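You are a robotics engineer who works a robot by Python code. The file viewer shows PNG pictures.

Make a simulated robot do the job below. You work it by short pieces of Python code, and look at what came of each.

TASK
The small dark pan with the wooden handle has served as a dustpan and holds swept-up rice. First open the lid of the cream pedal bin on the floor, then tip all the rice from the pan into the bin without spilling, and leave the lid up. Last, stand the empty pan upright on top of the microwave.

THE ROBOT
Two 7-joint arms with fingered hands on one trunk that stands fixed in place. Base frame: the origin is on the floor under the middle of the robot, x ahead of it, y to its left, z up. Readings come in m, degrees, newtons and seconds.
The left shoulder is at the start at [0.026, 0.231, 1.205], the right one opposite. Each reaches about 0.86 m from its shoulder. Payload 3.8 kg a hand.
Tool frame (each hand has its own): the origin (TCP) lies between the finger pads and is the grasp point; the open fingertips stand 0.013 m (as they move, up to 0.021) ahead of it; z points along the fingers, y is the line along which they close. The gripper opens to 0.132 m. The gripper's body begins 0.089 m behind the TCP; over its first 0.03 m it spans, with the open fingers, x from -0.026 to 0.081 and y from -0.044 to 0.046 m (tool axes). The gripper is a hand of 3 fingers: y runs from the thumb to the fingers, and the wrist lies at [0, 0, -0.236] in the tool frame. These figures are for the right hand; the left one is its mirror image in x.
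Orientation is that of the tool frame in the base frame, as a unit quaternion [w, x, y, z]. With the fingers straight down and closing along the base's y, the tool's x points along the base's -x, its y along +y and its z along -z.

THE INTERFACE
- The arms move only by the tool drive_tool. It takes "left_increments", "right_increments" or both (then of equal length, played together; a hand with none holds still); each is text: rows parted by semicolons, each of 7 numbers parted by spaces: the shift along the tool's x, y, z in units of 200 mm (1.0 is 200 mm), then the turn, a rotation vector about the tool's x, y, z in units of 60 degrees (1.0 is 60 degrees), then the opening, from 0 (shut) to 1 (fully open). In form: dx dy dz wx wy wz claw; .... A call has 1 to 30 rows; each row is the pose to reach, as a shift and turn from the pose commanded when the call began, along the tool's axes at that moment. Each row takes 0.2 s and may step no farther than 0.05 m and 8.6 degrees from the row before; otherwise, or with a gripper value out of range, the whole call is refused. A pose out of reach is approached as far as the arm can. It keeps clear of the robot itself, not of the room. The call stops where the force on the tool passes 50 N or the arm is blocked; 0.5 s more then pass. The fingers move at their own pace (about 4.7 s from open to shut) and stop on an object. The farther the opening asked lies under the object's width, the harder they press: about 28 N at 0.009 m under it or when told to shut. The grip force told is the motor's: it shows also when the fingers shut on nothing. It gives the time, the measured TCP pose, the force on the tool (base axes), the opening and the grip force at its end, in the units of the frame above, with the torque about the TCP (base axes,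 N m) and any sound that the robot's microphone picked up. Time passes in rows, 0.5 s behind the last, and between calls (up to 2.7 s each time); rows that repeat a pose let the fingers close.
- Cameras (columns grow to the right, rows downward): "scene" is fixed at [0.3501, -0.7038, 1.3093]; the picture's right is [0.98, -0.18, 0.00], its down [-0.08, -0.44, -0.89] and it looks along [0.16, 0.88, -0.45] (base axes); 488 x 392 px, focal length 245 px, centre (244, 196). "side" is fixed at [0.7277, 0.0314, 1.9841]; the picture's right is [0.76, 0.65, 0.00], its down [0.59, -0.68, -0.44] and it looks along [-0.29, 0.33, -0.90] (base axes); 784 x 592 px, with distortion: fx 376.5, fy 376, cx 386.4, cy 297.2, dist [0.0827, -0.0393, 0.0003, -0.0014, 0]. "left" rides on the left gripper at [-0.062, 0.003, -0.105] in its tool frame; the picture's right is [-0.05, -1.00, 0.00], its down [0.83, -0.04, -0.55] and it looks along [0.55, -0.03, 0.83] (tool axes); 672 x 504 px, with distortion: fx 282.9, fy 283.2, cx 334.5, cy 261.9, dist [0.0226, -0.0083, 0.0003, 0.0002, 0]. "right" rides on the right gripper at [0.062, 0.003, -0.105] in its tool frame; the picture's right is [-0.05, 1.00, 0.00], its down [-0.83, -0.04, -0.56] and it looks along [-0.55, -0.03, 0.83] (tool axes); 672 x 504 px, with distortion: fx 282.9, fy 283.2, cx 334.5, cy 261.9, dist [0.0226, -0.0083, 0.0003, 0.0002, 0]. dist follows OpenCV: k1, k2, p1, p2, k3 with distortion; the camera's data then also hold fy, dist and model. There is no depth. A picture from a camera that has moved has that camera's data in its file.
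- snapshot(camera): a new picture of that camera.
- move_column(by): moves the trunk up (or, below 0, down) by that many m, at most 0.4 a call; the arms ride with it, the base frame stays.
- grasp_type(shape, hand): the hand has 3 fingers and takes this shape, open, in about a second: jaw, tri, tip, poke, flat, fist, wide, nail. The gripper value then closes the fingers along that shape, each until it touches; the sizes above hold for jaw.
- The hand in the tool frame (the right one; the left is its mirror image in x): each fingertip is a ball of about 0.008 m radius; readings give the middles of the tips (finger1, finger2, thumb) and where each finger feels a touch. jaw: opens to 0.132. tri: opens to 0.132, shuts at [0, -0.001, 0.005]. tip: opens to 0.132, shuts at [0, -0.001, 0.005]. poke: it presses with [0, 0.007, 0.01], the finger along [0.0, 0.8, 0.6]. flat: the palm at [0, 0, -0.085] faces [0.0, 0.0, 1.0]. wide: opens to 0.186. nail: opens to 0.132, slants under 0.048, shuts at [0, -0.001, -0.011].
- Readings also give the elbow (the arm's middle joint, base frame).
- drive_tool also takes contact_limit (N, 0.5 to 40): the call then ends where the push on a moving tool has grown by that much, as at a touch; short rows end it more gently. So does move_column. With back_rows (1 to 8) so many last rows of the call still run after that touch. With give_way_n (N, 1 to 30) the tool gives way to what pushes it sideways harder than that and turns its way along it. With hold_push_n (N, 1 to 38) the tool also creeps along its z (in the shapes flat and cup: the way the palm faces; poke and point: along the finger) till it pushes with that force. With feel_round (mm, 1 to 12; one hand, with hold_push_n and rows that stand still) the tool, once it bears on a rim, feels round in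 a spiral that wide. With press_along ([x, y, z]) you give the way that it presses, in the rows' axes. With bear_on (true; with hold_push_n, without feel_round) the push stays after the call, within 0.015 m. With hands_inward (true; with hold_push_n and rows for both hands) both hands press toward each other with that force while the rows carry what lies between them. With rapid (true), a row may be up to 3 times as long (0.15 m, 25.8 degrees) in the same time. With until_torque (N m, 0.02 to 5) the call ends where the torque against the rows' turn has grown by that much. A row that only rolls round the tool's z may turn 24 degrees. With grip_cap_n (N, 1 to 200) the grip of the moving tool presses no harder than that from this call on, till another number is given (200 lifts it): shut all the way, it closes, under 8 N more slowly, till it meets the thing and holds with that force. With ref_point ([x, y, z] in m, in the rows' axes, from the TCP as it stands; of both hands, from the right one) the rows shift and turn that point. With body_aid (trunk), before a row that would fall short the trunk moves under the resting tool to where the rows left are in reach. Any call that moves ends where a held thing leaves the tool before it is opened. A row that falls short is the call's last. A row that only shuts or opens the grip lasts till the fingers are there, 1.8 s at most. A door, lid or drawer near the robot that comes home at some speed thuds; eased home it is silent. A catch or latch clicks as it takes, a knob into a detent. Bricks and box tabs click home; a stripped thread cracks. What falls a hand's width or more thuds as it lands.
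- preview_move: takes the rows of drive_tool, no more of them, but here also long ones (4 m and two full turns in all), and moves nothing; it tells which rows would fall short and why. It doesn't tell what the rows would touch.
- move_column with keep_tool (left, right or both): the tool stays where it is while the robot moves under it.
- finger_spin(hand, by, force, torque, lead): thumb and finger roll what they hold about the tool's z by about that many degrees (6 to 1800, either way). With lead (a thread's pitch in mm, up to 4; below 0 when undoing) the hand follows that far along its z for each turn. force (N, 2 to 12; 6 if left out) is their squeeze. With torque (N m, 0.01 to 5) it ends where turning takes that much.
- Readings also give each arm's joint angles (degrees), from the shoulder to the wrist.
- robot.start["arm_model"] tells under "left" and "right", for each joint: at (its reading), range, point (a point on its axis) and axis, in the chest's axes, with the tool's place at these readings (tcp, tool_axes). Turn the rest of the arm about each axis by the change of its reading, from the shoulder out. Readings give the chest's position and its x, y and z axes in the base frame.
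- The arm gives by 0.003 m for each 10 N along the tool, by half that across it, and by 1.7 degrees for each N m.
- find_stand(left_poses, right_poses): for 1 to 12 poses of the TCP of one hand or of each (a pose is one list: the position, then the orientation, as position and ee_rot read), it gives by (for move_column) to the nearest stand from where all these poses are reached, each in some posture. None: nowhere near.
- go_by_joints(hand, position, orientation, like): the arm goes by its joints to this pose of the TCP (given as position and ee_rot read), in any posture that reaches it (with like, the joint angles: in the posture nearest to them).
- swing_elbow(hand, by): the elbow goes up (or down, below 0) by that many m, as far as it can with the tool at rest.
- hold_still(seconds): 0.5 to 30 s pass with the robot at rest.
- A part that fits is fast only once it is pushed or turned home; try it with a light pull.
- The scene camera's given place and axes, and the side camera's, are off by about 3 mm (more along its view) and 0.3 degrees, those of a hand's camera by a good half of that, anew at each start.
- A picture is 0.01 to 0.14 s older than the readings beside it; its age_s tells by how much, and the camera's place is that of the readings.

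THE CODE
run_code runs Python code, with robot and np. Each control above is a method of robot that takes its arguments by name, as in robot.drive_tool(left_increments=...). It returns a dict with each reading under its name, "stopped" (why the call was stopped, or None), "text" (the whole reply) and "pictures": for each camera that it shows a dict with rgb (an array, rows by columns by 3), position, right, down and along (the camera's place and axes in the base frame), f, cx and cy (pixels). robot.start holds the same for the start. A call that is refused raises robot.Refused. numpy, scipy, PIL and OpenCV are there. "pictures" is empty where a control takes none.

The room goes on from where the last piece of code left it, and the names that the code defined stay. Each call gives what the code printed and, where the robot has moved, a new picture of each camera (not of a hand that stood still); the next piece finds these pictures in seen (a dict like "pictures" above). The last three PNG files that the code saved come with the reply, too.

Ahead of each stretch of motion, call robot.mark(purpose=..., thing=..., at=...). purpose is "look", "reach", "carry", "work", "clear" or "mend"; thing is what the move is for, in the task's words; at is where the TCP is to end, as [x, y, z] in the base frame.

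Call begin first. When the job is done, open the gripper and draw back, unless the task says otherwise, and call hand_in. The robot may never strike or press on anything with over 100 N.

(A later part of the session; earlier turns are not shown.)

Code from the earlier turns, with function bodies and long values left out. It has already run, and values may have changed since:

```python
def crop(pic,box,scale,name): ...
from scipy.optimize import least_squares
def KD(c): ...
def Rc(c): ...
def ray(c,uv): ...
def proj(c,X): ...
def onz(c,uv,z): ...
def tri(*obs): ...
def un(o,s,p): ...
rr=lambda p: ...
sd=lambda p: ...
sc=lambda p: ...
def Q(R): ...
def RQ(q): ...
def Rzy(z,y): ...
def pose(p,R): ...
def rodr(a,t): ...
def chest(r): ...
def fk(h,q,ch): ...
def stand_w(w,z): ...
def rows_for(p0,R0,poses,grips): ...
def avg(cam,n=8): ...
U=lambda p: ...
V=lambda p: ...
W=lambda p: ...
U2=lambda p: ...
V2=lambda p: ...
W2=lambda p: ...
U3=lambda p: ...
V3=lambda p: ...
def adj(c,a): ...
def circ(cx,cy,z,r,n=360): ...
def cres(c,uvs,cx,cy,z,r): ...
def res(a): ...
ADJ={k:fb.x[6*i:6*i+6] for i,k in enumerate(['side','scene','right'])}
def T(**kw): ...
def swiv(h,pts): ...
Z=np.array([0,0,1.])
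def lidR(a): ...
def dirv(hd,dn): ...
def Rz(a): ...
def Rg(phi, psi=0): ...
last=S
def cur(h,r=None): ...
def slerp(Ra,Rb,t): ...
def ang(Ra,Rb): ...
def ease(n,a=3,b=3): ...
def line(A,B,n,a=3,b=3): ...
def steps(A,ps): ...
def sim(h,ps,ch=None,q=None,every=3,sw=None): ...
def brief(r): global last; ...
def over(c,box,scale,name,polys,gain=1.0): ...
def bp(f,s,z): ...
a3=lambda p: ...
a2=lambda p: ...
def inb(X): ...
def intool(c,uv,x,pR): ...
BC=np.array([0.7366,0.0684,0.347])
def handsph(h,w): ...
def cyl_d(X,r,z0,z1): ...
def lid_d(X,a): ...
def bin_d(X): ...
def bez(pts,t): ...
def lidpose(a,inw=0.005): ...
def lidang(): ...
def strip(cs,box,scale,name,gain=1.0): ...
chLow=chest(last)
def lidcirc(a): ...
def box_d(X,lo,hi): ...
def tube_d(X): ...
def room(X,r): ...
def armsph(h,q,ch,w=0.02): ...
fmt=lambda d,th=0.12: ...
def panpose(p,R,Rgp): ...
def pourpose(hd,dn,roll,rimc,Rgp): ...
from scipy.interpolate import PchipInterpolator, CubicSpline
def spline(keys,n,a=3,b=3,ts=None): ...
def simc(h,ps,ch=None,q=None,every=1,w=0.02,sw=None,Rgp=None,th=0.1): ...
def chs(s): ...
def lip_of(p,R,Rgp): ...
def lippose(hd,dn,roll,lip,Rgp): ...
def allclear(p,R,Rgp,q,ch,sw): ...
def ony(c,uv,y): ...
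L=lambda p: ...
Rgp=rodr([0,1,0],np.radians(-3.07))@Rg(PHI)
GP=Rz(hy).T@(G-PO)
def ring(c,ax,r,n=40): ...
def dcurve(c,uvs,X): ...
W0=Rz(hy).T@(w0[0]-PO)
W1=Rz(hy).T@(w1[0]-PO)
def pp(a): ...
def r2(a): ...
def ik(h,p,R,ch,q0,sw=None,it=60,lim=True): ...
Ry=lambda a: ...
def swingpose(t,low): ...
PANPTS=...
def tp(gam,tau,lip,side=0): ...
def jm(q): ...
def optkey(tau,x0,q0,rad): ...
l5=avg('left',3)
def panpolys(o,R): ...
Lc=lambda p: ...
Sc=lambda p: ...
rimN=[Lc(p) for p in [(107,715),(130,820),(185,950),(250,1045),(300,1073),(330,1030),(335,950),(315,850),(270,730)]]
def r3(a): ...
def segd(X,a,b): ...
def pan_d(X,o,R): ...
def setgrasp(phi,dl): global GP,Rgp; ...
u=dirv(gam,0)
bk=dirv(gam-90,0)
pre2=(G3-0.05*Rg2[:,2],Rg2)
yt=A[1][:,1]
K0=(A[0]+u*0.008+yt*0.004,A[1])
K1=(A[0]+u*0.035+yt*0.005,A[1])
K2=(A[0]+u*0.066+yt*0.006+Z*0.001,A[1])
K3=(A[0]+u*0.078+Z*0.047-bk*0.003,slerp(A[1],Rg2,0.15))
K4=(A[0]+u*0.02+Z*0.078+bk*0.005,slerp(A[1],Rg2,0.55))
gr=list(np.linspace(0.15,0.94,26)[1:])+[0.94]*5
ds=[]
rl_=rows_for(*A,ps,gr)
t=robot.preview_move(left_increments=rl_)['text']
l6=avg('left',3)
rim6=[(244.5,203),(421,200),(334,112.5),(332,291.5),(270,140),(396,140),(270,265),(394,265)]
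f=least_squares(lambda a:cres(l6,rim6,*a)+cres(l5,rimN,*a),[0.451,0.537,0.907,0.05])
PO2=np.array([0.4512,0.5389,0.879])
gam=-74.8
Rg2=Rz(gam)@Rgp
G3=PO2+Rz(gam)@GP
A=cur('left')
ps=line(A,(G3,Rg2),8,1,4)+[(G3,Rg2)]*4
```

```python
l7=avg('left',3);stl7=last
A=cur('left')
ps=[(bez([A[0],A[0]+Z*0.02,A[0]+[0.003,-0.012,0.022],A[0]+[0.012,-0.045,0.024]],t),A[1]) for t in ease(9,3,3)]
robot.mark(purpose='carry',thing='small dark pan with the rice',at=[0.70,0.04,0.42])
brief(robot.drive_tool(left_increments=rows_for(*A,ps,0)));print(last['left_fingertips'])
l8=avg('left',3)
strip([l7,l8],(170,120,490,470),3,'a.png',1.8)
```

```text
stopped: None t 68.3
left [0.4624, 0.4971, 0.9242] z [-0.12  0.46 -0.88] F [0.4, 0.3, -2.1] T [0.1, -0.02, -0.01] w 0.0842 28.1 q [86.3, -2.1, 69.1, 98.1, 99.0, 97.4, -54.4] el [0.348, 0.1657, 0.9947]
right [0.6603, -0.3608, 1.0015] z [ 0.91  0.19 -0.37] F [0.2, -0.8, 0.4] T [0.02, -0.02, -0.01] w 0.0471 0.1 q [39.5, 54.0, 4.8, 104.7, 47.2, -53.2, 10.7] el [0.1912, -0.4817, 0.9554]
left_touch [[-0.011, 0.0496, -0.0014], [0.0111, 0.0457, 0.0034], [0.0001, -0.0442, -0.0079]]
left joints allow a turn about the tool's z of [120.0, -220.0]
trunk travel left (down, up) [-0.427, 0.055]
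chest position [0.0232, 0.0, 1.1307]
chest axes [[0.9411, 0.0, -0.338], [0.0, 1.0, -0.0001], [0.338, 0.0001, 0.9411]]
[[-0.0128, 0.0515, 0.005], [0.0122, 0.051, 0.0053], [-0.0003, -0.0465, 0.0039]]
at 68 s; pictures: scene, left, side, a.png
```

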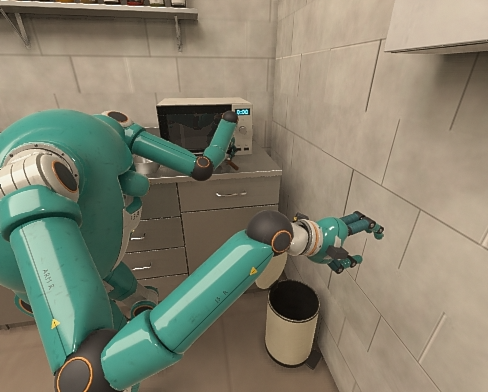

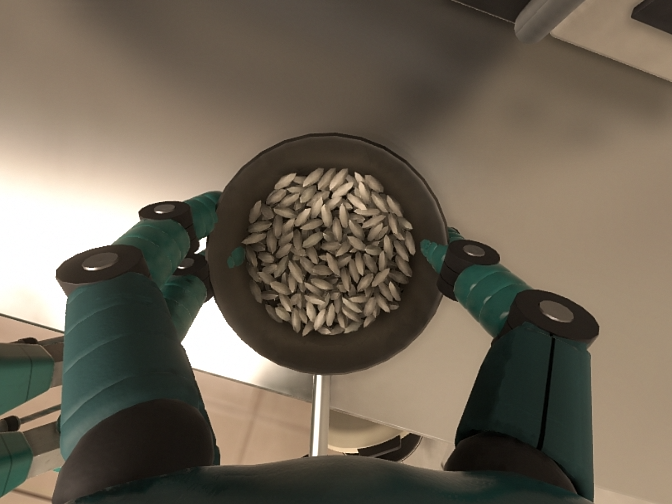

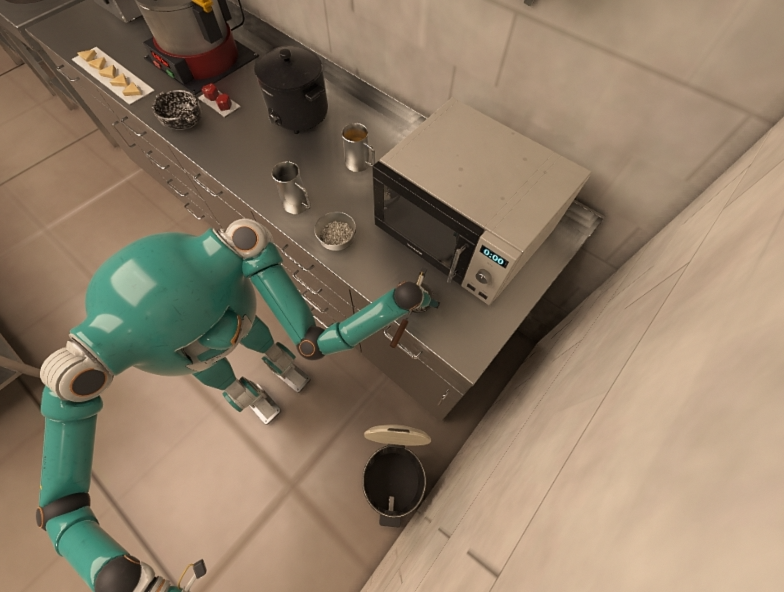

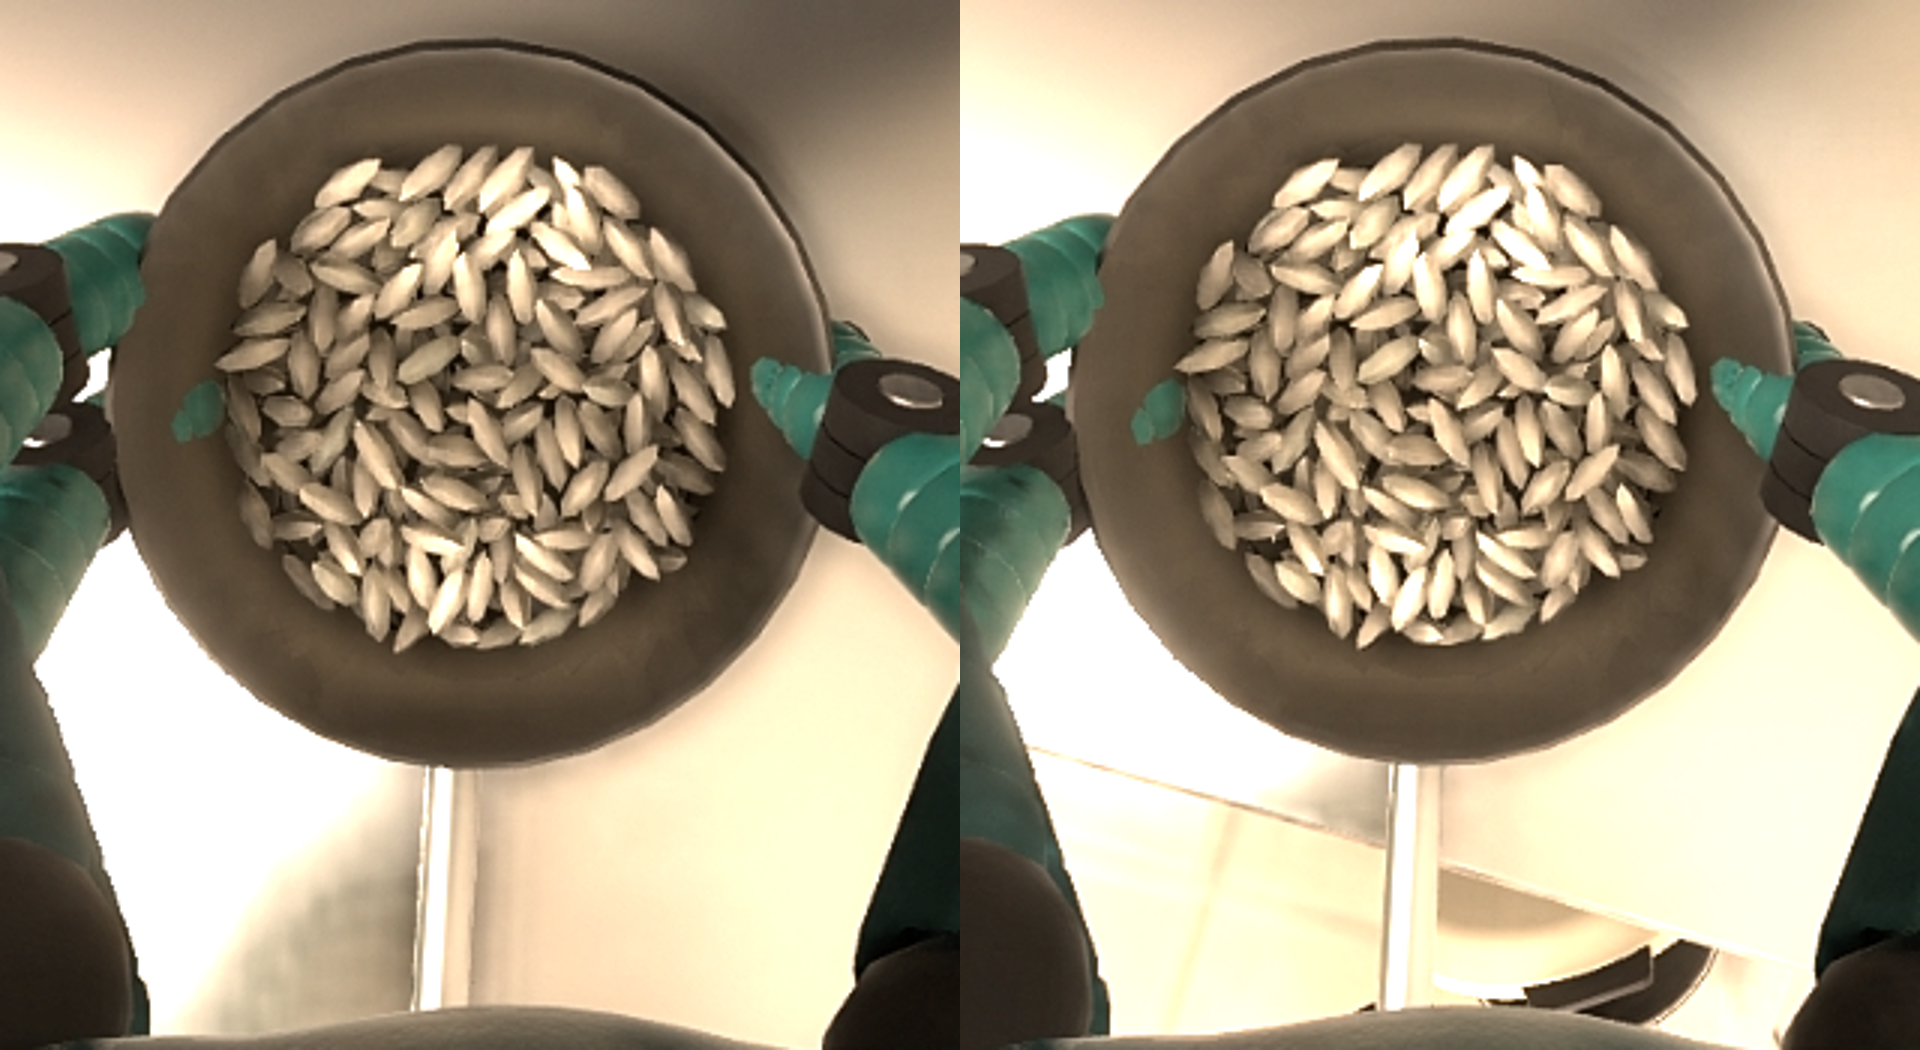

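```python
rim8=[un((170,120),3,(x-960,y)) for x,y in [(1077,390),(1115,225),(1250,80),(1440,38),(1640,100),(1760,230),(1795,350),(1745,580),(1620,712),(1440,764),(1250,715),(1125,585)]]
p,R=cur('left');o0,R0_=panpose(p,R,Rgp)
s8=adj(seen['side'],ADJ['side'])
def r4(a):
    o,R=pp(a);X=o+circ(0,0,0.028,0.0487,721)@R.T
    st=o+np.linspace([0.045,-0.0005,0.024],W0,50)@R.T
    return dcurve(l8,rim8,X)+dcurve(l8,[un((170,120),3,(1417-960,780)),un((170,120),3,(1411-960,995))],st)+list(2*(proj(s8,o+R@W1)[0]-(393.3,347)))+[a[4]*0.1,a[5]*0.1]
f=least_squares(r4,[*o0,gam,0,0],x_scale=[.001]*3+[1]*3);print(o0,f.x,f.fun.round(1))
over(s8,(380,270,450,360),10,'a.png',panpolys(o0,R0_),1.3)
def lv(gam_,c): return np.array(c)+Rz(gam_)@GP,Rz(gam_)@Rgp
A=cur('left')
for g_,c in [(-100,(0.52,0.02,0.88)),(-120,(0.56,0.0,0.86)),(-85,(0.50,0.04,0.88))]:
    print('---',g_,c)
    Bc=lv(g_,c);Km=lv((g_-75)/2,(0.51,0.28,0.915))
    ps=spline([A,Km,Bc],20);q=simc('left',ps,every=5,w=0.09,Rgp=Rgp,th=0.07)
    for s in [-0.14,-0.24,-0.34,-0.445]:
        q=simc('left',[(Bc[0]+Z*(s+0.042),Bc[1])],ch=chs(s),q=q,w=0.09,Rgp=Rgp,th=0.07)
```

```text
[0.4633 0.4938 0.9026] [  0.4636   0.494    0.9038 -74.3091   4.4787   1.0436] [-2.4 -0.2  2.  -0.1  0.1  0.8 -0.6 -1.8  0.4  1.4  1.6 -0.7  0.8 -0.5  0.6 -1.5  0.4  0.1]
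--- -100 (0.52, 0.02, 0.88)
0 [0.464 0.49  0.925] [ 86.  -3.  69.  99.  99.  98. -54.] 0.0 el [0.35 0.16 1.  ] sw -51 {'counter': 0.029} tilt 0 {'counter': 0.025, 'mw': 0.051}
5 [0.493 0.373 0.935] [ 89. -17.  63. 101.  94. 100. -49.] 0.0 el [0.32 0.08 1.  ] sw -51 {'counter': 0.046} tilt 0 {'counter': 0.035}
10 [0.515 0.234 0.934] [ 80. -23.  37.  94. 102. 115. -37.] 0.004 el [0.28 0.06 0.97] sw -36 {} tilt 0 {}
15 [0.521 0.094 0.914] [ 82. -23.  27.  69. 117. 115. -13.] 0.054 el [0.29 0.05 0.98] sw -27 {} tilt 0 {}
19 [0.521 0.023 0.902] [ 93. -23.  26.  45. 127. 115.   5.] 0.052 el [0.3  0.04 1.03] sw -22 {} tilt 0 {}
0 [0.521 0.023 0.804] [ 98. -23.  27.  49. 122. 115.   2.] 0.069 el [0.31 0.03 0.92] sw -26 {} tilt 0 {}
0 [0.521 0.023 0.704] [ 91. -23.  15.  69. 122. 115.  -5.] 0.084 el [0.3  0.03 0.76] sw -22 {} tilt 0 {}
0 [0.521 0.023 0.604] [ 83. -23.   3.  88. 120. 115. -10.] 0.097 el [0.28 0.04 0.61] sw -21 {'lid': 0.051} tilt 0 {}
0 [0.521 0.023 0.499] [ 77. -23.  -6. 100. 116. 115. -13.] 0.107 el [0.27 0.04 0.47] sw -21 {'lid': 0.041} tilt 0 {'lid': 0.049}
--- -120 (0.56, 0.0, 0.86)
0 [0.464 0.49  0.925] [ 86.  -3.  69.  99.  99.  98. -55.] 0.0 el [0.35 0.16 1.  ] sw -50 {'counter': 0.029} tilt 0 {'counter': 0.025, 'mw': 0.052}
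5 [0.493 0.366 0.936] [ 88. -20.  62. 104.  96.  99. -56.] 0.0 el [0.31 0.07 1.  ] sw -51 {'counter': 0.052} tilt 0 {'counter': 0.037}
10 [0.523 0.22  0.93 ] [ 75. -23.  30.  98. 108. 115. -46.] 0.002 el [0.27 0.06 0.95] sw -31 {} tilt 0 {}
15 [0.549 0.075 0.901] [ 74. -23.  13.  78. 125. 115. -25.] 0.018 el [0.27 0.06 0.95] sw -19 {} tilt 0 {}
19 [0.562 0.003 0.882] [ 78. -23.   6.  65. 136. 115. -15.] 0.002 el [0.27 0.05 0.97] sw -11 {} tilt 0 {}
0 [0.562 0.003 0.784] [ 82. -23.   5.  71. 132. 115. -18.] 0.016 el [0.28 0.04 0.85] sw -14 {} tilt 0 {}
0 [0.562 0.003 0.684] [ 85. -23.   4.  77. 128. 115. -20.] 0.028 el [0.28 0.04 0.74] sw -16 {} tilt 0 {}
0 [0.562 0.003 0.584] [ 86. -23.   0.  85. 125. 115. -23.] 0.04 el [0.29 0.03 0.61] sw -18 {} tilt 0 {}
0 [0.562 0.003 0.479] [ 83. -23.  -5.  93. 122. 115. -25.] 0.053 el [0.29 0.04 0.49] sw -19 {'lid': 0.046} tilt 0 {'lid': 0.057}
--- -85 (0.5, 0.04, 0.88)
0 [0.464 0.49  0.925] [ 86.  -3.  69.  99.  99.  98. -54.] 0.0 el [0.35 0.16 1.  ] sw -51 {'counter': 0.029} tilt 0 {'counter': 0.025, 'mw': 0.051}
5 [0.494 0.378 0.935] [ 89. -16.  63.  98.  93. 101. -45.] 0.0 el [0.32 0.09 1.01] sw -51 {'counter': 0.045} tilt 0 {'counter': 0.036}
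10 [0.512 0.245 0.934] [ 83. -23.  43.  92.  98. 115. -30.] 0.0 el [0.29 0.06 0.98] sw -40 {} tilt 0 {}
15 [0.507 0.111 0.915] [ 93. -23.  47.  59. 105. 115.  -2.] 0.062 el [0.3  0.04 1.03] sw -41 {} tilt 0 {}
19 [0.5   0.043 0.902] [103. -23.  54.  34. 108. 115.  18.] 0.062 el [0.31 0.03 1.07] sw -43 {} tilt 0 {}
0 [0.5   0.043 0.804] [112. -23.  61.  36. 101. 115.  17.] 0.079 el [0.33 0.02 0.97] sw -51 {} tilt 0 {}
0 [0.5   0.043 0.704] [121. -23.  67.  38.  94. 115.  16.] 0.095 el [0.35 0.01 0.88] sw -58 {} tilt 0 {}
0 [0.5   0.043 0.604] [130. -23.  77.  37.  85. 115.  17.] 0.114 el [0.37 0.   0.78] sw -67 {} tilt 0 {}
0 [0.5   0.043 0.499] [170. -23. 147.  71.  40.  85.  11.] 0.102 el [ 0.35 -0.03  0.8 ] sw -121 {'lid': 0.056} tilt 0 {'lid': 0.043}
at 68 s; pictures: a.png
```

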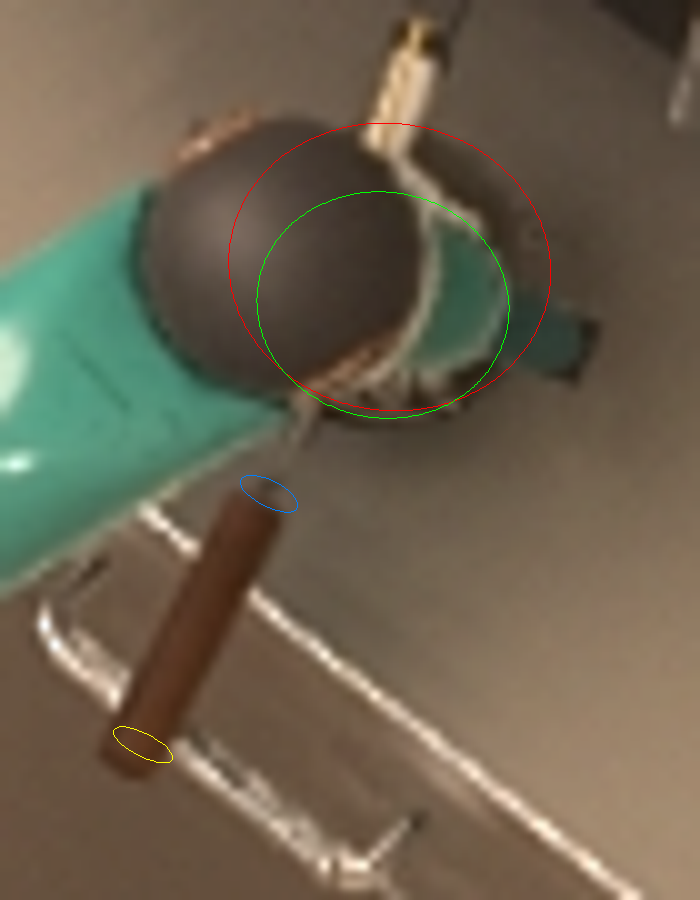

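```python
def r4(a):
    o,R=pp(a);X=o+circ(0,0,0.028,0.0487,721)@R.T
    st=o+np.linspace([0.045,-0.0005,0.024],W0,50)@R.T
    return dcurve(l8,rim8,X)+dcurve(l8,[un((170,120),3,(1417-960,780)),un((170,120),3,(1411-960,995))],st)+list(2*(proj(s8,o+R@W1)[0]-un((380,270),10,(122,768))))+[a[4]*0.1,a[5]*0.1]
f=least_squares(r4,[*o0,gam,0,0],x_scale=[.001]*3+[1]*3);print(f.x,f.fun.round(1))
Rgp_nom,GP_nom=Rgp.copy(),GP.copy()
o,Rp=pp(f.x*[1,1,1,1,1,0.5]);p,R=cur('left');Rgp=Rp.T@R;GP=Rp.T@(p-o);print(GP,Rgp[:,2])
RC=np.array([0,0,0.028])
def tp2(v):
    g,tau,az,x,y,z=v;Rp=rodr(dirv(az+90,0),np.radians(tau))@Rz(g);return np.array([x,y,z])+Rp@(GP-RC),Rp@Rgp
KEYS=np.array([
[-135,0,180,0.56,0.0,0.435],
[-112,8,180,0.635,0.02,0.425],
[-80,15,180,0.685,0.045,0.41],
[-48,23,180,0.705,0.055,0.395],
[-18,35,182,0.71,0.055,0.385],
[5,50,190,0.73,0.05,0.39],
[16,70,196,0.745,0.05,0.41],
[20,90,200,0.735,0.045,0.445],
[20,110,200,0.725,0.04,0.47],
[18,130,198,0.715,0.035,0.49]])
def keypath(K,n,a=3,b=3):
    Ps=[tp2(k) for k in K];ts=np.cumsum([0]+[max(np.linalg.norm(x[0]-y[0])/0.03,ang(x[1],y[1])/8.6) for x,y in zip(Ps,Ps[1:])])
    fI=PchipInterpolator(ts/ts[-1],K);return [tp2(fI(min(t,1))) for t in ease(n,a,b)]
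def simp(ps,ch,q,every=2):
    for i,(p,R) in enumerate(ps):
        q,e,pts=ik('left',p,R,ch,q)
        if i%every==0 or i==len(ps)-1:
            o,Rp=panpose(p,R,Rgp);X=o+circ(0,0,0.028,0.0487,73)@Rp.T;l=X[X[:,2].argmin()]
            print(i,'tilt',round(np.degrees(np.arccos(Rp[2,2].clip(-1,1)))),'lip',(l-BC).round(3),q.round(0),round(e,3),'sw',round(swiv('left',pts)),fmt(room(*armsph('left',q,ch,0.09)),0.06),fmt(room(o+PANPTS@Rp.T,0),0.06))
    return q
A=cur('left');chHi=chest(last)
Bc=tp2(KEYS[0]+[0,0,0,0,0,0.4]);K1=tp2([-88,0,180,0.50,0.36,0.94]);K2=tp2([-112,0,180,0.535,0.20,0.90])
psC=spline([A,K1,K2,Bc],22);print(steps(A,psC));q=simp(psC,chHi,np.array(last['left_joint angles']))
for s in [-0.14,-0.24,-0.34,-0.442]: q=simp([(Bc[0]+Z*(s+0.042),Bc[1])],chs(s),q)
psP=keypath(KEYS,45);print(steps(tp2(KEYS[0]),psP));simp(psP,chLow,q)
print(robot.preview_move(left_increments=rows_for(*A,psC,0))['text'])
```

```text
[  0.463    0.4938   0.904  -76.1076   3.9609  -3.8674] [-2.1  0.7  2.7 -0.3 -0.7  0.2 -0.6 -1.   1.   1.2  0.7 -1.3  0.6 -1.3  2.2 -1.4  0.4 -0.4]
[-0.0048 -0.0004  0.02  ] [-0.4096  0.0205 -0.9121]
(np.float64(0.02763040519570331), np.float64(4.1468306573219325))
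0 tilt 4 lip [-0.24   0.379  0.582] [ 86.  -3.  69.  99.  99.  98. -55.] 0.0 sw -51 {'counter': 0.029} {'counter': 0.024, 'mw': 0.052}
2 tilt 3 lip [-0.23   0.347  0.587] [ 88.  -7.  67. 101.  99.  99. -55.] 0.0 sw -51 {'counter': 0.033} {'counter': 0.029}
4 tilt 1 lip [-0.218  0.292  0.593] [ 89. -13.  65. 103.  98. 100. -55.] 0.0 sw -52 {'counter': 0.036} {'counter': 0.034}
6 tilt 0 lip [-0.262  0.319  0.592] [ 90. -20.  63. 103.  99. 100. -54.] 0.0 sw -53 {'counter': 0.052} {'counter': 0.034}
8 tilt 1 lip [-0.244  0.27   0.582] [ 83. -23.  52. 103. 104. 106. -52.] 0.0 sw -45 {} {}
10 tilt 0 lip [-0.23   0.22   0.567] [ 74. -23.  37. 101. 112. 111. -50.] 0.0 sw -36 {} {}
12 tilt 0 lip [-0.182  0.079  0.551] [ 69. -23.  27.  98. 119. 113. -46.] 0.0 sw -30 {} {}
14 tilt 0 lip [-0.176  0.027  0.534] [ 66. -23.  18.  94. 125. 113. -41.] 0.0 sw -25 {} {}
16 tilt 0 lip [-0.174 -0.026  0.517] [ 65. -23.  11.  88. 131. 112. -36.] 0.0 sw -21 {} {}
18 tilt 0 lip [-0.169 -0.077  0.5  ] [ 65. -23.   6.  81. 136. 109. -31.] 0.0 sw -17 {} {}
20 tilt 0 lip [-0.168 -0.11   0.49 ] [ 66. -23.   3.  76. 140. 107. -28.] 0.0 sw -15 {} {}
21 tilt 0 lip [-0.211 -0.103  0.488] [ 67. -23.   2.  74. 141. 107. -27.] 0.0 sw -14 {} {}
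0 tilt 0 lip [-0.211 -0.103  0.39 ] [ 71. -23.   0.  81. 138. 110. -29.] 0.0 sw -15 {} {}
0 tilt 0 lip [-0.211 -0.103  0.29 ] [ 75. -22.  -1.  87. 136. 112. -31.] 0.0 sw -17 {} {}
0 tilt 0 lip [-0.211 -0.103  0.19 ] [ 77. -22.  -4.  93. 134. 115. -33.] 0.0 sw -18 {} {}
0 tilt 0 lip [-0.211 -0.103  0.088] [ 77. -23.  -7.  99. 130. 115. -35.] 0.005 sw -20 {'lid': 0.057} {'lid': 0.057}
(np.float64(0.01845946114017859), np.float64(5.767609751311532))
0 tilt 1 lip [-0.22  -0.068  0.087] [ 78. -23.  -6.  98. 129. 115. -34.] 0.004 sw -20 {'lid': 0.055} {'lid': 0.056}
2 tilt 3 lip [-0.196 -0.06   0.082] [ 82. -22.  -2.  93. 128. 113. -27.] 0.0 sw -21 {'lid': 0.048} {'lid': 0.054, 'bin': 0.058}
4 tilt 7 lip [-0.162 -0.051  0.075] [ 87. -21.   3.  86. 128. 109. -16.] 0.0 sw -21 {'lid': 0.047} {'lid': 0.058, 'bin': 0.051}
6 tilt 9 lip [-0.138 -0.042  0.067] [ 91. -20.   8.  79. 127. 107.  -4.] 0.0 sw -22 {'lid': 0.053, 'bin': 0.044} {'bin': 0.042}
8 tilt 12 lip [-0.118 -0.034  0.06 ] [ 96. -18.  13.  72. 127. 106.   7.] 0.0 sw -23 {'bin': 0.033} {'bin': 0.035}
10 tilt 14 lip [-0.104 -0.026  0.053] [100. -17.  17.  66. 127. 105.  19.] 0.0 sw -24 {'bin': 0.026} {'bin': 0.035}
12 tilt 16 lip [-0.093 -0.022  0.046] [103. -15.  21.  62. 127. 104.  30.] 0.0 sw -25 {'bin': 0.024} {'bin': 0.038}
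14 tilt 19 lip [-0.085 -0.018  0.039] [105. -14.  25.  58. 128. 103.  40.] 0.0 sw -27 {'bin': 0.026} {'bin': 0.044}
16 tilt 22 lip [-0.078 -0.016  0.032] [106. -14.  29.  57. 129. 101.  50.] 0.0 sw -29 {'bin': 0.027} {'bin': 0.044}
18 tilt 25 lip [-0.075 -0.012  0.025] [106. -14.  31.  58. 129. 100.  59.] 0.0 sw -32 {'lid': 0.06, 'bin': 0.027} {'bin': 0.043}
20 tilt 29 lip [-0.072 -0.012  0.018] [105. -15.  34.  61. 130.  98.  67.] 0.0 sw -34 {'lid': 0.06, 'bin': 0.028} {'bin': 0.041, 'wall': 0.048}
22 tilt 33 lip [-0.068 -0.016  0.012] [104. -17.  35.  66. 131.  96.  75.] 0.0 sw -37 {'lid': 0.06, 'bin': 0.029} {'bin': 0.041, 'wall': 0.041}
24 tilt 38 lip [-0.061 -0.017  0.008] [102. -19.  37.  71. 132.  92.  82.] 0.0 sw -39 {'lid': 0.06, 'bin': 0.033} {'bin': 0.045, 'wall': 0.038}
26 tilt 45 lip [-0.048 -0.023  0.006] [100. -21.  37.  74. 131.  87.  91.] 0.0 sw -41 {'bin': 0.037} {'bin': 0.05, 'wall': 0.039}
28 tilt 52 lip [-0.034 -0.025  0.006] [ 97. -23.  35.  77. 130.  80.  98.] 0.0 sw -41 {'bin': 0.04} {'bin': 0.054, 'wall': 0.048}
30 tilt 62 lip [-0.017 -0.023  0.01 ] [ 91. -23.  27.  81. 130.  73. 107.] 0.0 sw -37 {'bin': 0.045} {'bin': 0.059}
32 tilt 73 lip [-0.006 -0.023  0.02 ] [ 85. -23.  19.  84. 126.  65. 116.] 0.0 sw -34 {'bin': 0.054} {}
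34 tilt 83 lip [-0.003 -0.023  0.038] [ 79. -23.  11.  86. 117.  59. 126.] 0.0 sw -31 {'bin': 0.058} {}
36 tilt 94 lip [-0.    -0.023  0.056] [ 74. -22.   5.  86. 107.  53. 137.] 0.0 sw -28 {'bin': 0.053} {}
38 tilt 105 lip [ 0.003 -0.023  0.071] [ 70. -19.  -1.  85.  95.  48. 151.] 0.0 sw -24 {'bin': 0.045} {}
40 tilt 116 lip [ 0.006 -0.023  0.086] [ 68. -14.  -8.  82.  83.  48. 167.] 0.0 sw -18 {'bin': 0.037} {}
42 tilt 126 lip [ 0.008 -0.023  0.1  ] [ 67.   1. -22.  80.  88.  59. 172.] 0.058 sw 16 {'lid': 0.045, 'bin': 0.004} {}
44 tilt 130 lip [ 0.008 -0.024  0.106] [ 65.   5. -25.  80.  88.  61. 172.] 0.103 sw 21 {'lid': 0.022, 'bin': -0.016} {}
every row is in reach
left fingertips at the last pose, as now bent (base frame): [[0.535, 0.049, 0.826], [0.521, 0.032, 0.816], [0.599, -0.028, 0.825]]
at 68 s; pictures: scene, side
```

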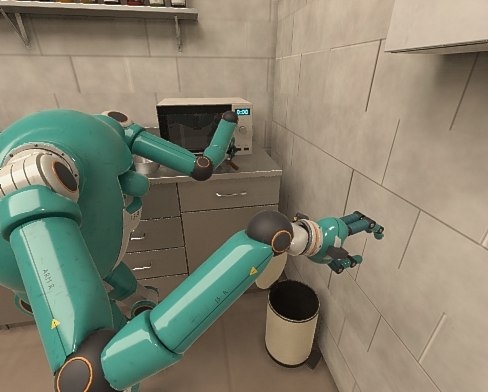

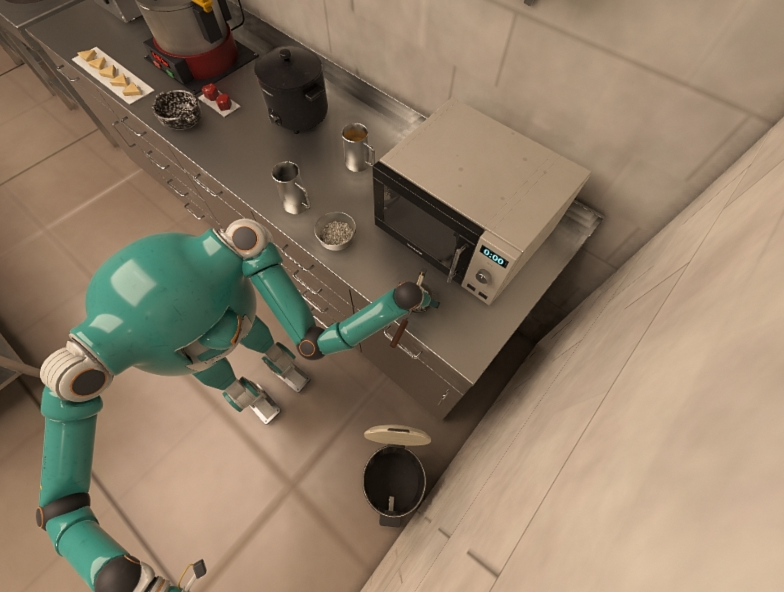

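```python
def bestsw(p,R,ch,q0,rng=range(-40,11,5)):
    best=None
    for sw in rng:
        q,e,pts=ik('left',p,R,ch,q0,sw=sw,lim=False,it=25)
        m=jm(q).min()-500*e
        if best is None or m>best[0]:best=(round(float(m),1),sw,q.round(0))
    return best
for k in [[-135,0,180,0.56,0.0,0.435],[-140,6,180,0.585,0.0,0.42],[-150,6,170,0.60,0.0,0.42],[-135,8,170,0.60,0.01,0.42],[-150,0,170,0.59,0.0,0.42]]:
    p,R=tp2(k);b=bestsw(p,R,chLow,[77,-20,-7,95,130,110,-35]);o,Rp=panpose(p,R,Rgp)
    print(k,bestsw(p+Z*0.4,R,chHi,[67,-20,0,75,140,105,-30]),b,fmt(room(*armsph('left',b[2],chLow,0.09)),0.07),fmt(room(o+PANPTS@Rp.T,0),0.07))
for tau in [115,125,135]:
  for az,g in [(198,18),(185,5),(190,-5),(195,-10),(180,-15)]:
    k=[g,tau,az,0.72,0.035,0.47+(tau-110)*0.0016];p,R=tp2(k)
    q,e,pts=ik('left',p,R,chLow,[68,-14,-8,82,83,48,160],sw=-18,lim=False);o,Rp=panpose(p,R,Rgp)
    print(k,q.round(0),fmt(room(*armsph('left',q,chLow,0.09)),0.07),fmt(room(o+PANPTS@Rp.T,0),0.07))
```

```text
[-135, 0, 180, 0.56, 0.0, 0.435] (4.7, -5, array([ 67., -18.,  -5.,  74., 150., 110., -22.])) (-1.6, -20, array([ 78., -23.,  -7.,  99., 129., 117., -35.])) {'lid': 0.057} {'lid': 0.057, 'bin': 0.066}
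[-140, 6, 180, 0.585, 0.0, 0.42] (9.1, 0, array([ 64., -14., -10.,  74., 153., 102., -22.])) (4.9, -15, array([ 75., -18., -11.,  99., 135., 110., -34.])) {'lid': 0.047, 'bin': 0.059} {'lid': 0.06, 'bin': 0.048}
[-150, 6, 170, 0.6, 0.0, 0.42] (7.7, -5, array([ 64., -15.,  -5.,  76., 153.,  97., -35.])) (6.1, -15, array([ 75., -17.,  -9., 101., 140., 106., -43.])) {'lid': 0.042, 'bin': 0.057} {'lid': 0.064, 'bin': 0.047}
[-135, 8, 170, 0.6, 0.01, 0.42] (10.0, 0, array([ 66., -13.,  -8.,  72., 153., 100., -17.])) (5.8, -15, array([ 77., -17.,  -9.,  98., 136., 108., -29.])) {'lid': 0.041, 'bin': 0.062} {'lid': 0.054, 'bin': 0.046}
[-150, 0, 170, 0.59, 0.0, 0.42] (7.6, -5, array([ 67., -15.,  -3.,  73., 154., 102., -36.])) (2.6, -15, array([ 78., -17.,  -7.,  99., 141., 112., -45.])) {'lid': 0.038, 'bin': 0.061} {'lid': 0.061, 'bin': 0.045}
[18, 115, 198, 0.72, 0.035, 0.478] [ 67. -14.  -8.  84.  86.  47. 163.] {'bin': 0.041} {}
[5, 115, 185, 0.72, 0.035, 0.478] [ 61. -12.  -6.  94. 103.  31. 148.] {'lid': 0.05, 'bin': 0.041, 'counter': 0.07} {}
[-5, 115, 190, 0.72, 0.035, 0.478] [ 66. -14.  -8.  85.  86.  44. 150.] {'bin': 0.039, 'counter': 0.07} {}
[-10, 115, 195, 0.72, 0.035, 0.478] [ 71. -15.  -7.  76.  77.  55. 149.] {'bin': 0.039} {}
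[-15, 115, 180, 0.72, 0.035, 0.478] [ 61. -12.  -6.  93.  99.  31. 139.] {'lid': 0.052, 'bin': 0.039, 'counter': 0.07} {}
[18, 125, 198, 0.72, 0.035, 0.494] [ 67. -14.  -7.  80.  69.  45. 179.] {'bin': 0.041} {}
[5, 125, 185, 0.72, 0.035, 0.494] [ 61. -11.  -5.  90.  76.  26. 175.] {'lid': 0.05, 'bin': 0.041, 'counter': 0.07} {}
[-5, 125, 190, 0.72, 0.035, 0.494] [ 66. -13.  -7.  81.  68.  42. 168.] {'bin': 0.04, 'counter': 0.07} {}
[-10, 125, 195, 0.72, 0.035, 0.494] [ 72. -15.  -6.  71.  63.  55. 163.] {'bin': 0.04} {}
[-15, 125, 180, 0.72, 0.035, 0.494] [ 62. -11.  -5.  88.  72.  28. 166.] {'lid': 0.053, 'bin': 0.04, 'counter': 0.07} {}
[18, 135, 198, 0.72, 0.035, 0.51] [ 68. -13.  -5.  74.  51.  47. 195.] {'bin': 0.045} {}
[5, 135, 185, 0.72, 0.035, 0.51] [ 63. -11.  -3.  84.  46.  29. 204.] {'lid': 0.051, 'bin': 0.045, 'counter': 0.07} {}
[-5, 135, 190, 0.72, 0.035, 0.51] [ 68. -13.  -5.  75.  49.  45. 186.] {'bin': 0.045} {}
[-10, 135, 195, 0.72, 0.035, 0.51] [ 74. -14.  -3.  65.  48.  58. 177.] {'bin': 0.045} {}
[-15, 135, 180, 0.72, 0.035, 0.51] [ 63. -11.  -3.  82.  45.  31. 193.] {'lid': 0.054, 'bin': 0.046, 'counter': 0.07} {}
at 68 s; pictures: none, as the robot has not moved
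```

```python
K0=np.array([-140,5,175,0.592,-0.008,0.425])
A=cur('left')
Bc=tp2(K0+[0,0,0,0,0,0.4]);K1=tp2([-92,0,180,0.505,0.36,0.942]);K2=tp2([-118,2,180,0.55,0.20,0.90])
psC=spline([A,K1,K2,Bc],24,4,4);print(steps(A,psC));q=simp(psC,chHi,np.array(last['left_joint angles']))
rl_=rows_for(*A,psC,0);t=robot.preview_move(left_increments=rl_)['text'];print(t)
if t.startswith('every row'):
    robot.mark(purpose='carry',thing='small dark pan with the rice',at=tp2(K0)[0].round(3).tolist())
    brief(robot.drive_tool(left_increments=rl_))
```

```text
(np.float64(0.027218629994338182), np.float64(4.293651551116136))
0 tilt 4 lip [-0.241  0.38   0.582] [ 86.  -3.  69.  99.  99.  98. -55.] 0.0 sw -51 {'counter': 0.029} {'counter': 0.024, 'mw': 0.05}
2 tilt 3 lip [-0.231  0.356  0.587] [ 87.  -6.  68. 100.  99.  98. -56.] 0.0 sw -51 {'counter': 0.032} {'counter': 0.028}
4 tilt 2 lip [-0.217  0.31   0.593] [ 89. -11.  66. 102.  99. 100. -57.] 0.0 sw -52 {'counter': 0.037} {'counter': 0.035}
6 tilt 0 lip [-0.199  0.261  0.595] [ 90. -17.  64. 104. 100. 100. -58.] 0.0 sw -52 {'counter': 0.049} {'counter': 0.036}
8 tilt 1 lip [-0.258  0.273  0.588] [ 88. -23.  60. 104. 102. 100. -58.] 0.0 sw -51 {} {'counter': 0.052}
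10 tilt 1 lip [-0.25   0.211  0.574] [ 77. -23.  43. 103. 112. 107. -55.] 0.0 sw -40 {} {}
12 tilt 2 lip [-0.239  0.147  0.557] [ 71. -23.  31. 100. 119. 109. -52.] 0.0 sw -33 {} {}
14 tilt 2 lip [-0.227  0.095  0.538] [ 67. -23.  23.  96. 125. 108. -48.] 0.0 sw -28 {} {}
16 tilt 3 lip [-0.216  0.045  0.52 ] [ 65. -23.  16.  91. 130. 106. -43.] 0.0 sw -24 {} {}
18 tilt 4 lip [-0.207  0.     0.501] [ 64. -23.  10.  84. 134. 103. -37.] 0.0 sw -21 {} {}
20 tilt 5 lip [-0.198 -0.045  0.485] [ 66. -23.   6.  76. 138. 100. -32.] 0.0 sw -18 {} {}
22 tilt 5 lip [-0.194 -0.068  0.476] [ 67. -23.   5.  72. 140.  97. -30.] 0.0 sw -16 {} {}
23 tilt 5 lip [-0.193 -0.072  0.474] [ 67. -23.   4.  71. 140.  97. -30.] 0.0 sw -16 {} {}
every row is in reach
left fingertips at the last pose, as now bent (base frame): [[0.573, 0.043, 0.814], [0.558, 0.027, 0.803], [0.63, -0.039, 0.819]]
stopped: None t 73.6
left [0.5972, -0.0059, 0.8175] z [ 0.41  0.24 -0.88] F [0.5, 0.6, -3.7] T [0.05, -0.12, 0.02] w 0.0835 27.9 q [67.3, -22.3, 3.5, 70.2, 141.3, 96.9, -28.9] el [0.2476, 0.0658, 0.9268]
right [0.6604, -0.3609, 1.0013] z [ 0.91  0.19 -0.38] F [-0.3, -0.2, 0.4] T [0.02, -0.01, -0.03] w 0.0471 0.0 q [39.4, 54.0, 4.7, 104.6, 47.1, -53.1, 10.6] el [0.1935, -0.4808, 0.955]
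left_touch [[-0.0103, 0.0501, -0.0033], [0.0105, 0.0459, 0.004], [0.0004, -0.0442, -0.0092]]
left joints allow a turn about the tool's z of [150.0, -200.0]
trunk travel left (down, up) [-0.427, 0.055]
chest position [0.023, -0.0001, 1.1313]
chest axes [[0.9417, 0.0, -0.3366], [0.0, 1.0, 0.0], [0.3366, 0.0, 0.9417]]
at 74 s; pictures: scene, left, side
```

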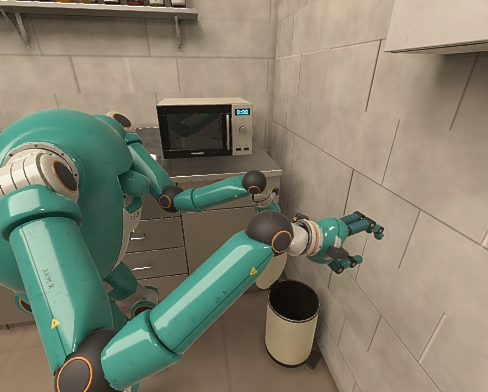

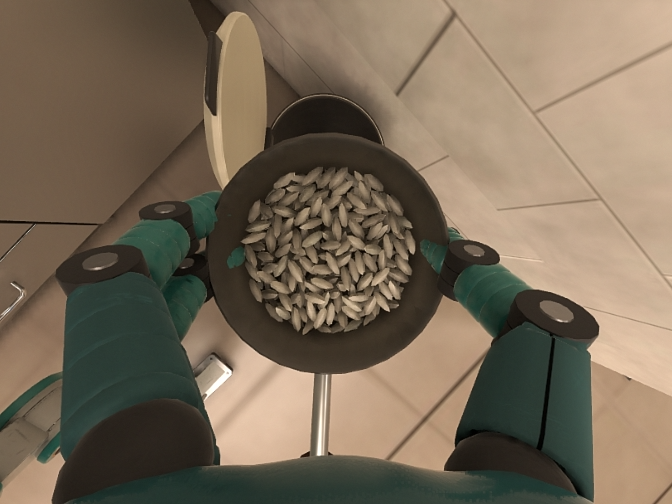

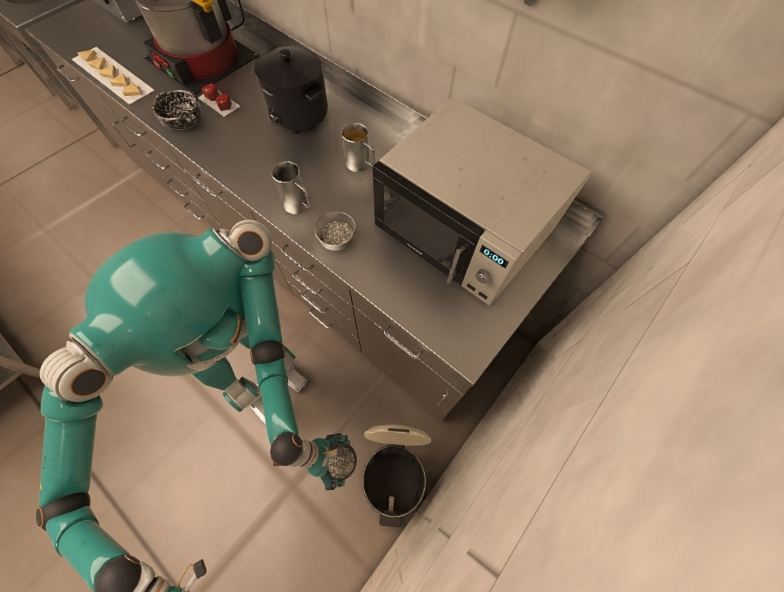

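```python
brief(robot.move_column(by=-0.4))
```

```text
stopped: None t 79.1
left [0.597, -0.0033, 0.4183] z [ 0.4   0.24 -0.88] F [0.6, 0.5, -3.6] T [0.05, -0.08, 0.01] w 0.0835 27.9 q [77.7, -23.4, -5.1, 96.7, 130.5, 106.8, -37.1] el [0.2665, 0.0416, 0.4712]
right [0.6618, -0.361, 0.6026] z [ 0.91  0.19 -0.38] F [-0.3, 0.6, -0.2] T [0.05, 0.01, -0.02] w 0.0471 0.1 q [38.1, 67.0, 27.2, 125.4, 49.7, -53.5, 22.8] el [0.2048, -0.5247, 0.5639]
left_touch [[-0.0101, 0.0504, -0.0029], [0.011, 0.046, 0.0043], [0.0, -0.0445, -0.009]]
trunk travel left (down, up) [-0.027, 0.455]
chest position [0.1274, 0.0005, 0.7287]
chest axes [[0.6745, 0.0, -0.7383], [0.0, 1.0, 0.0], [0.7383, 0.0, 0.6745]]
at 79 s; pictures: scene, right, left, side
```

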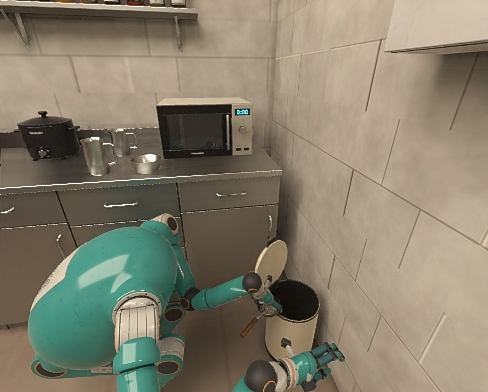

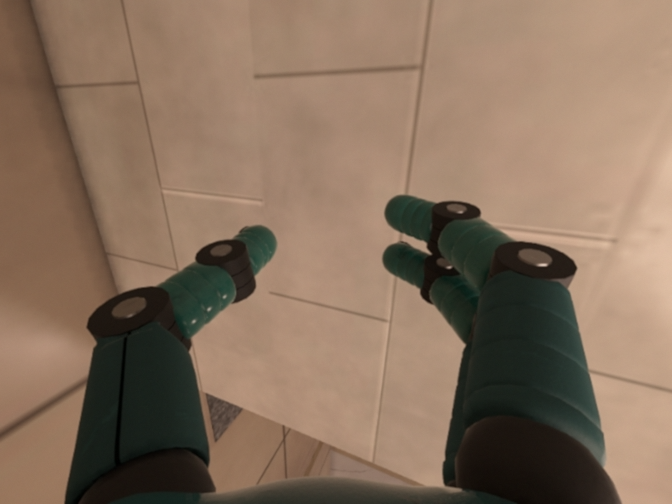

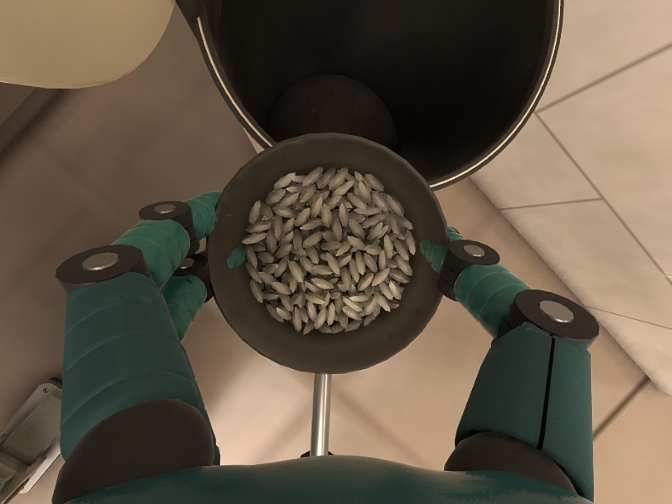

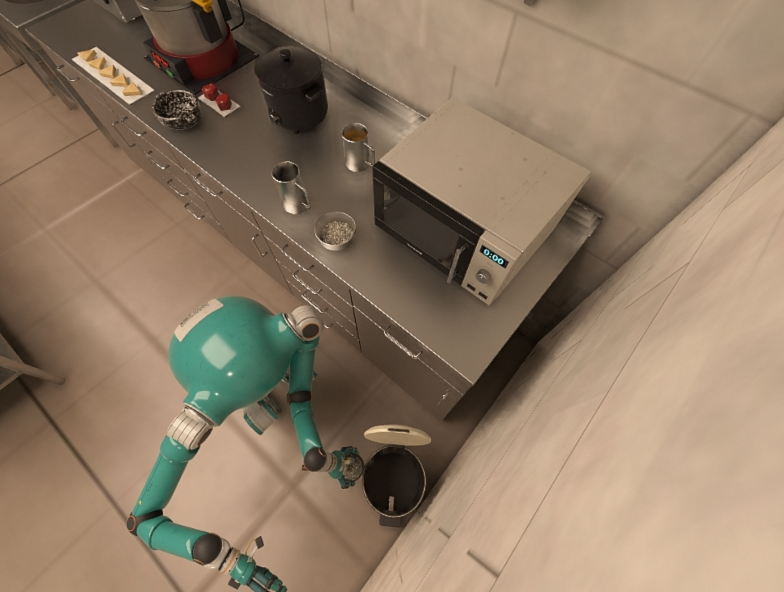

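```python
l9=seen['left'];chLow=chest(last)
over(l9,(0,0,672,300),2,'a.png',[circ(*BC,0.115),circ(*BC,0.121),lidcirc(95)],1.5)
A=cur('left');o,Rp=panpose(*A,Rgp)
over(adj(avg('scene',4),ADJ['scene']),(225,260,330,370),8,'b.png',panpolys(o,Rp),1.4)
KEYS=np.array([
[-140,5,175,*(o+Rp@RC)],
[-112,9,178,0.648,0.022,0.422],
[-80,15,180,0.688,0.048,0.41],
[-50,22,180,0.707,0.060,0.395],
[-24,33,180,0.716,0.062,0.385],
[-8,50,185,0.736,0.060,0.388],
[-5,70,190,0.750,0.056,0.405],
[-6,90,192,0.745,0.050,0.435],
[-8,110,193,0.735,0.048,0.458],
[-10,128,193,0.725,0.046,0.485]])
psP=keypath(KEYS,45);print(steps(A,psP));simp(psP,chLow,np.array(last['left_joint angles']))
print(robot.preview_move(left_increments=rows_for(*A,keypath(KEYS,30,0,0),0))['text'])
```

```text
code13:12: RuntimeWarning: invalid value encountered in cast
  else: cv2.polylines(im,[uv.round().astype(np.int32)],False,cols[i%5],1)
(np.float64(0.012105496648947934), np.float64(5.705809718966365))
0 tilt 5 lip [-0.189 -0.07   0.075] [ 78. -23.  -5.  96. 131. 107. -36.] 0.0 sw -21 {'lid': 0.051} {'bin': 0.052}
2 tilt 6 lip [-0.175 -0.065  0.073] [ 81. -23.  -1.  92. 129. 106. -30.] 0.0 sw -22 {'lid': 0.048} {'bin': 0.051}
4 tilt 7 lip [-0.153 -0.054  0.071] [ 86. -22.   4.  86. 128. 105. -20.] 0.0 sw -22 {'lid': 0.048, 'bin': 0.052} {'bin': 0.046}
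6 tilt 9 lip [-0.136 -0.045  0.067] [ 91. -21.   8.  80. 127. 105.  -9.] 0.0 sw -23 {'lid': 0.052, 'bin': 0.042} {'bin': 0.041}
8 tilt 11 lip [-0.12  -0.035  0.063] [ 95. -19.  13.  74. 126. 105.   1.] 0.0 sw -24 {'lid': 0.058, 'bin': 0.035} {'bin': 0.037}
10 tilt 13 lip [-0.107 -0.027  0.057] [ 98. -18.  17.  68. 126. 104.  12.] 0.0 sw -25 {'bin': 0.029} {'bin': 0.036}
12 tilt 15 lip [-0.096 -0.02   0.05 ] [102. -17.  21.  63. 126. 103.  23.] 0.0 sw -26 {'bin': 0.026} {'bin': 0.039}
14 tilt 17 lip [-0.087 -0.015  0.044] [104. -15.  25.  59. 126. 103.  34.] 0.0 sw -28 {'bin': 0.027} {'bin': 0.044}
16 tilt 19 lip [-0.08  -0.011  0.036] [106. -14.  28.  57. 127. 102.  44.] 0.0 sw -29 {'lid': 0.059, 'bin': 0.029} {'bin': 0.047}
18 tilt 22 lip [-0.074 -0.009  0.029] [107. -14.  31.  56. 128. 100.  53.] 0.0 sw -31 {'lid': 0.058, 'bin': 0.031} {'bin': 0.046}
20 tilt 26 lip [-0.07  -0.008  0.022] [107. -14.  34.  57. 129.  99.  61.] 0.0 sw -34 {'lid': 0.057, 'bin': 0.033} {'bin': 0.046, 'wall': 0.052}
22 tilt 30 lip [-0.065 -0.007  0.015] [106. -15.  36.  61. 130.  96.  68.] 0.0 sw -36 {'lid': 0.056, 'bin': 0.033} {'bin': 0.048, 'wall': 0.04}
24 tilt 35 lip [-0.058 -0.006  0.01 ] [104. -17.  37.  67. 131.  93.  74.] 0.0 sw -38 {'lid': 0.055, 'bin': 0.037} {'bin': 0.053, 'wall': 0.034}
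26 tilt 43 lip [-0.043 -0.009  0.006] [101. -20.  37.  72. 131.  87.  81.] 0.0 sw -40 {'lid': 0.054, 'bin': 0.042} {'wall': 0.033}
28 tilt 52 lip [-0.028 -0.013  0.003] [ 97. -22.  35.  77. 130.  78.  86.] 0.0 sw -41 {'lid': 0.059, 'bin': 0.043} {'wall': 0.042}
30 tilt 63 lip [-0.011 -0.015  0.007] [ 91. -23.  27.  79. 128.  70.  93.] 0.0 sw -37 {'bin': 0.045} {'wall': 0.058}
32 tilt 73 lip [-0.001 -0.015  0.015] [ 84. -23.  20.  82. 123.  62. 101.] 0.0 sw -34 {'bin': 0.048} {}
34 tilt 84 lip [ 0.005 -0.016  0.03 ] [ 79. -23.  13.  83. 115.  55. 109.] 0.0 sw -32 {'bin': 0.048} {}
36 tilt 94 lip [ 0.01  -0.019  0.044] [ 74. -22.   7.  83. 104.  49. 121.] 0.0 sw -29 {'bin': 0.041} {}
38 tilt 104 lip [ 0.013 -0.017  0.057] [ 71. -19.   1.  80.  91.  47. 137.] 0.0 sw -25 {'bin': 0.032} {}
40 tilt 115 lip [ 0.015 -0.015  0.073] [ 70. -14.  -5.  77.  79.  49. 152.] 0.0 sw -18 {'bin': 0.027} {}
42 tilt 124 lip [ 0.018 -0.018  0.091] [ 70.  -9. -10.  73.  71.  54. 164.] 0.0 sw -11 {'bin': 0.027} {}
44 tilt 128 lip [ 0.018 -0.017  0.1  ] [ 71.  -8. -12.  71.  67.  57. 169.] 0.0 sw -8 {'bin': 0.029} {}
every row is in reach
left fingertips at the last pose, as now bent (base frame): [[0.763, 0.01, 0.462], [0.76, 0.003, 0.485], [0.716, 0.09, 0.5]]
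at 79 s; pictures: scene, side, a.png, b.png
```

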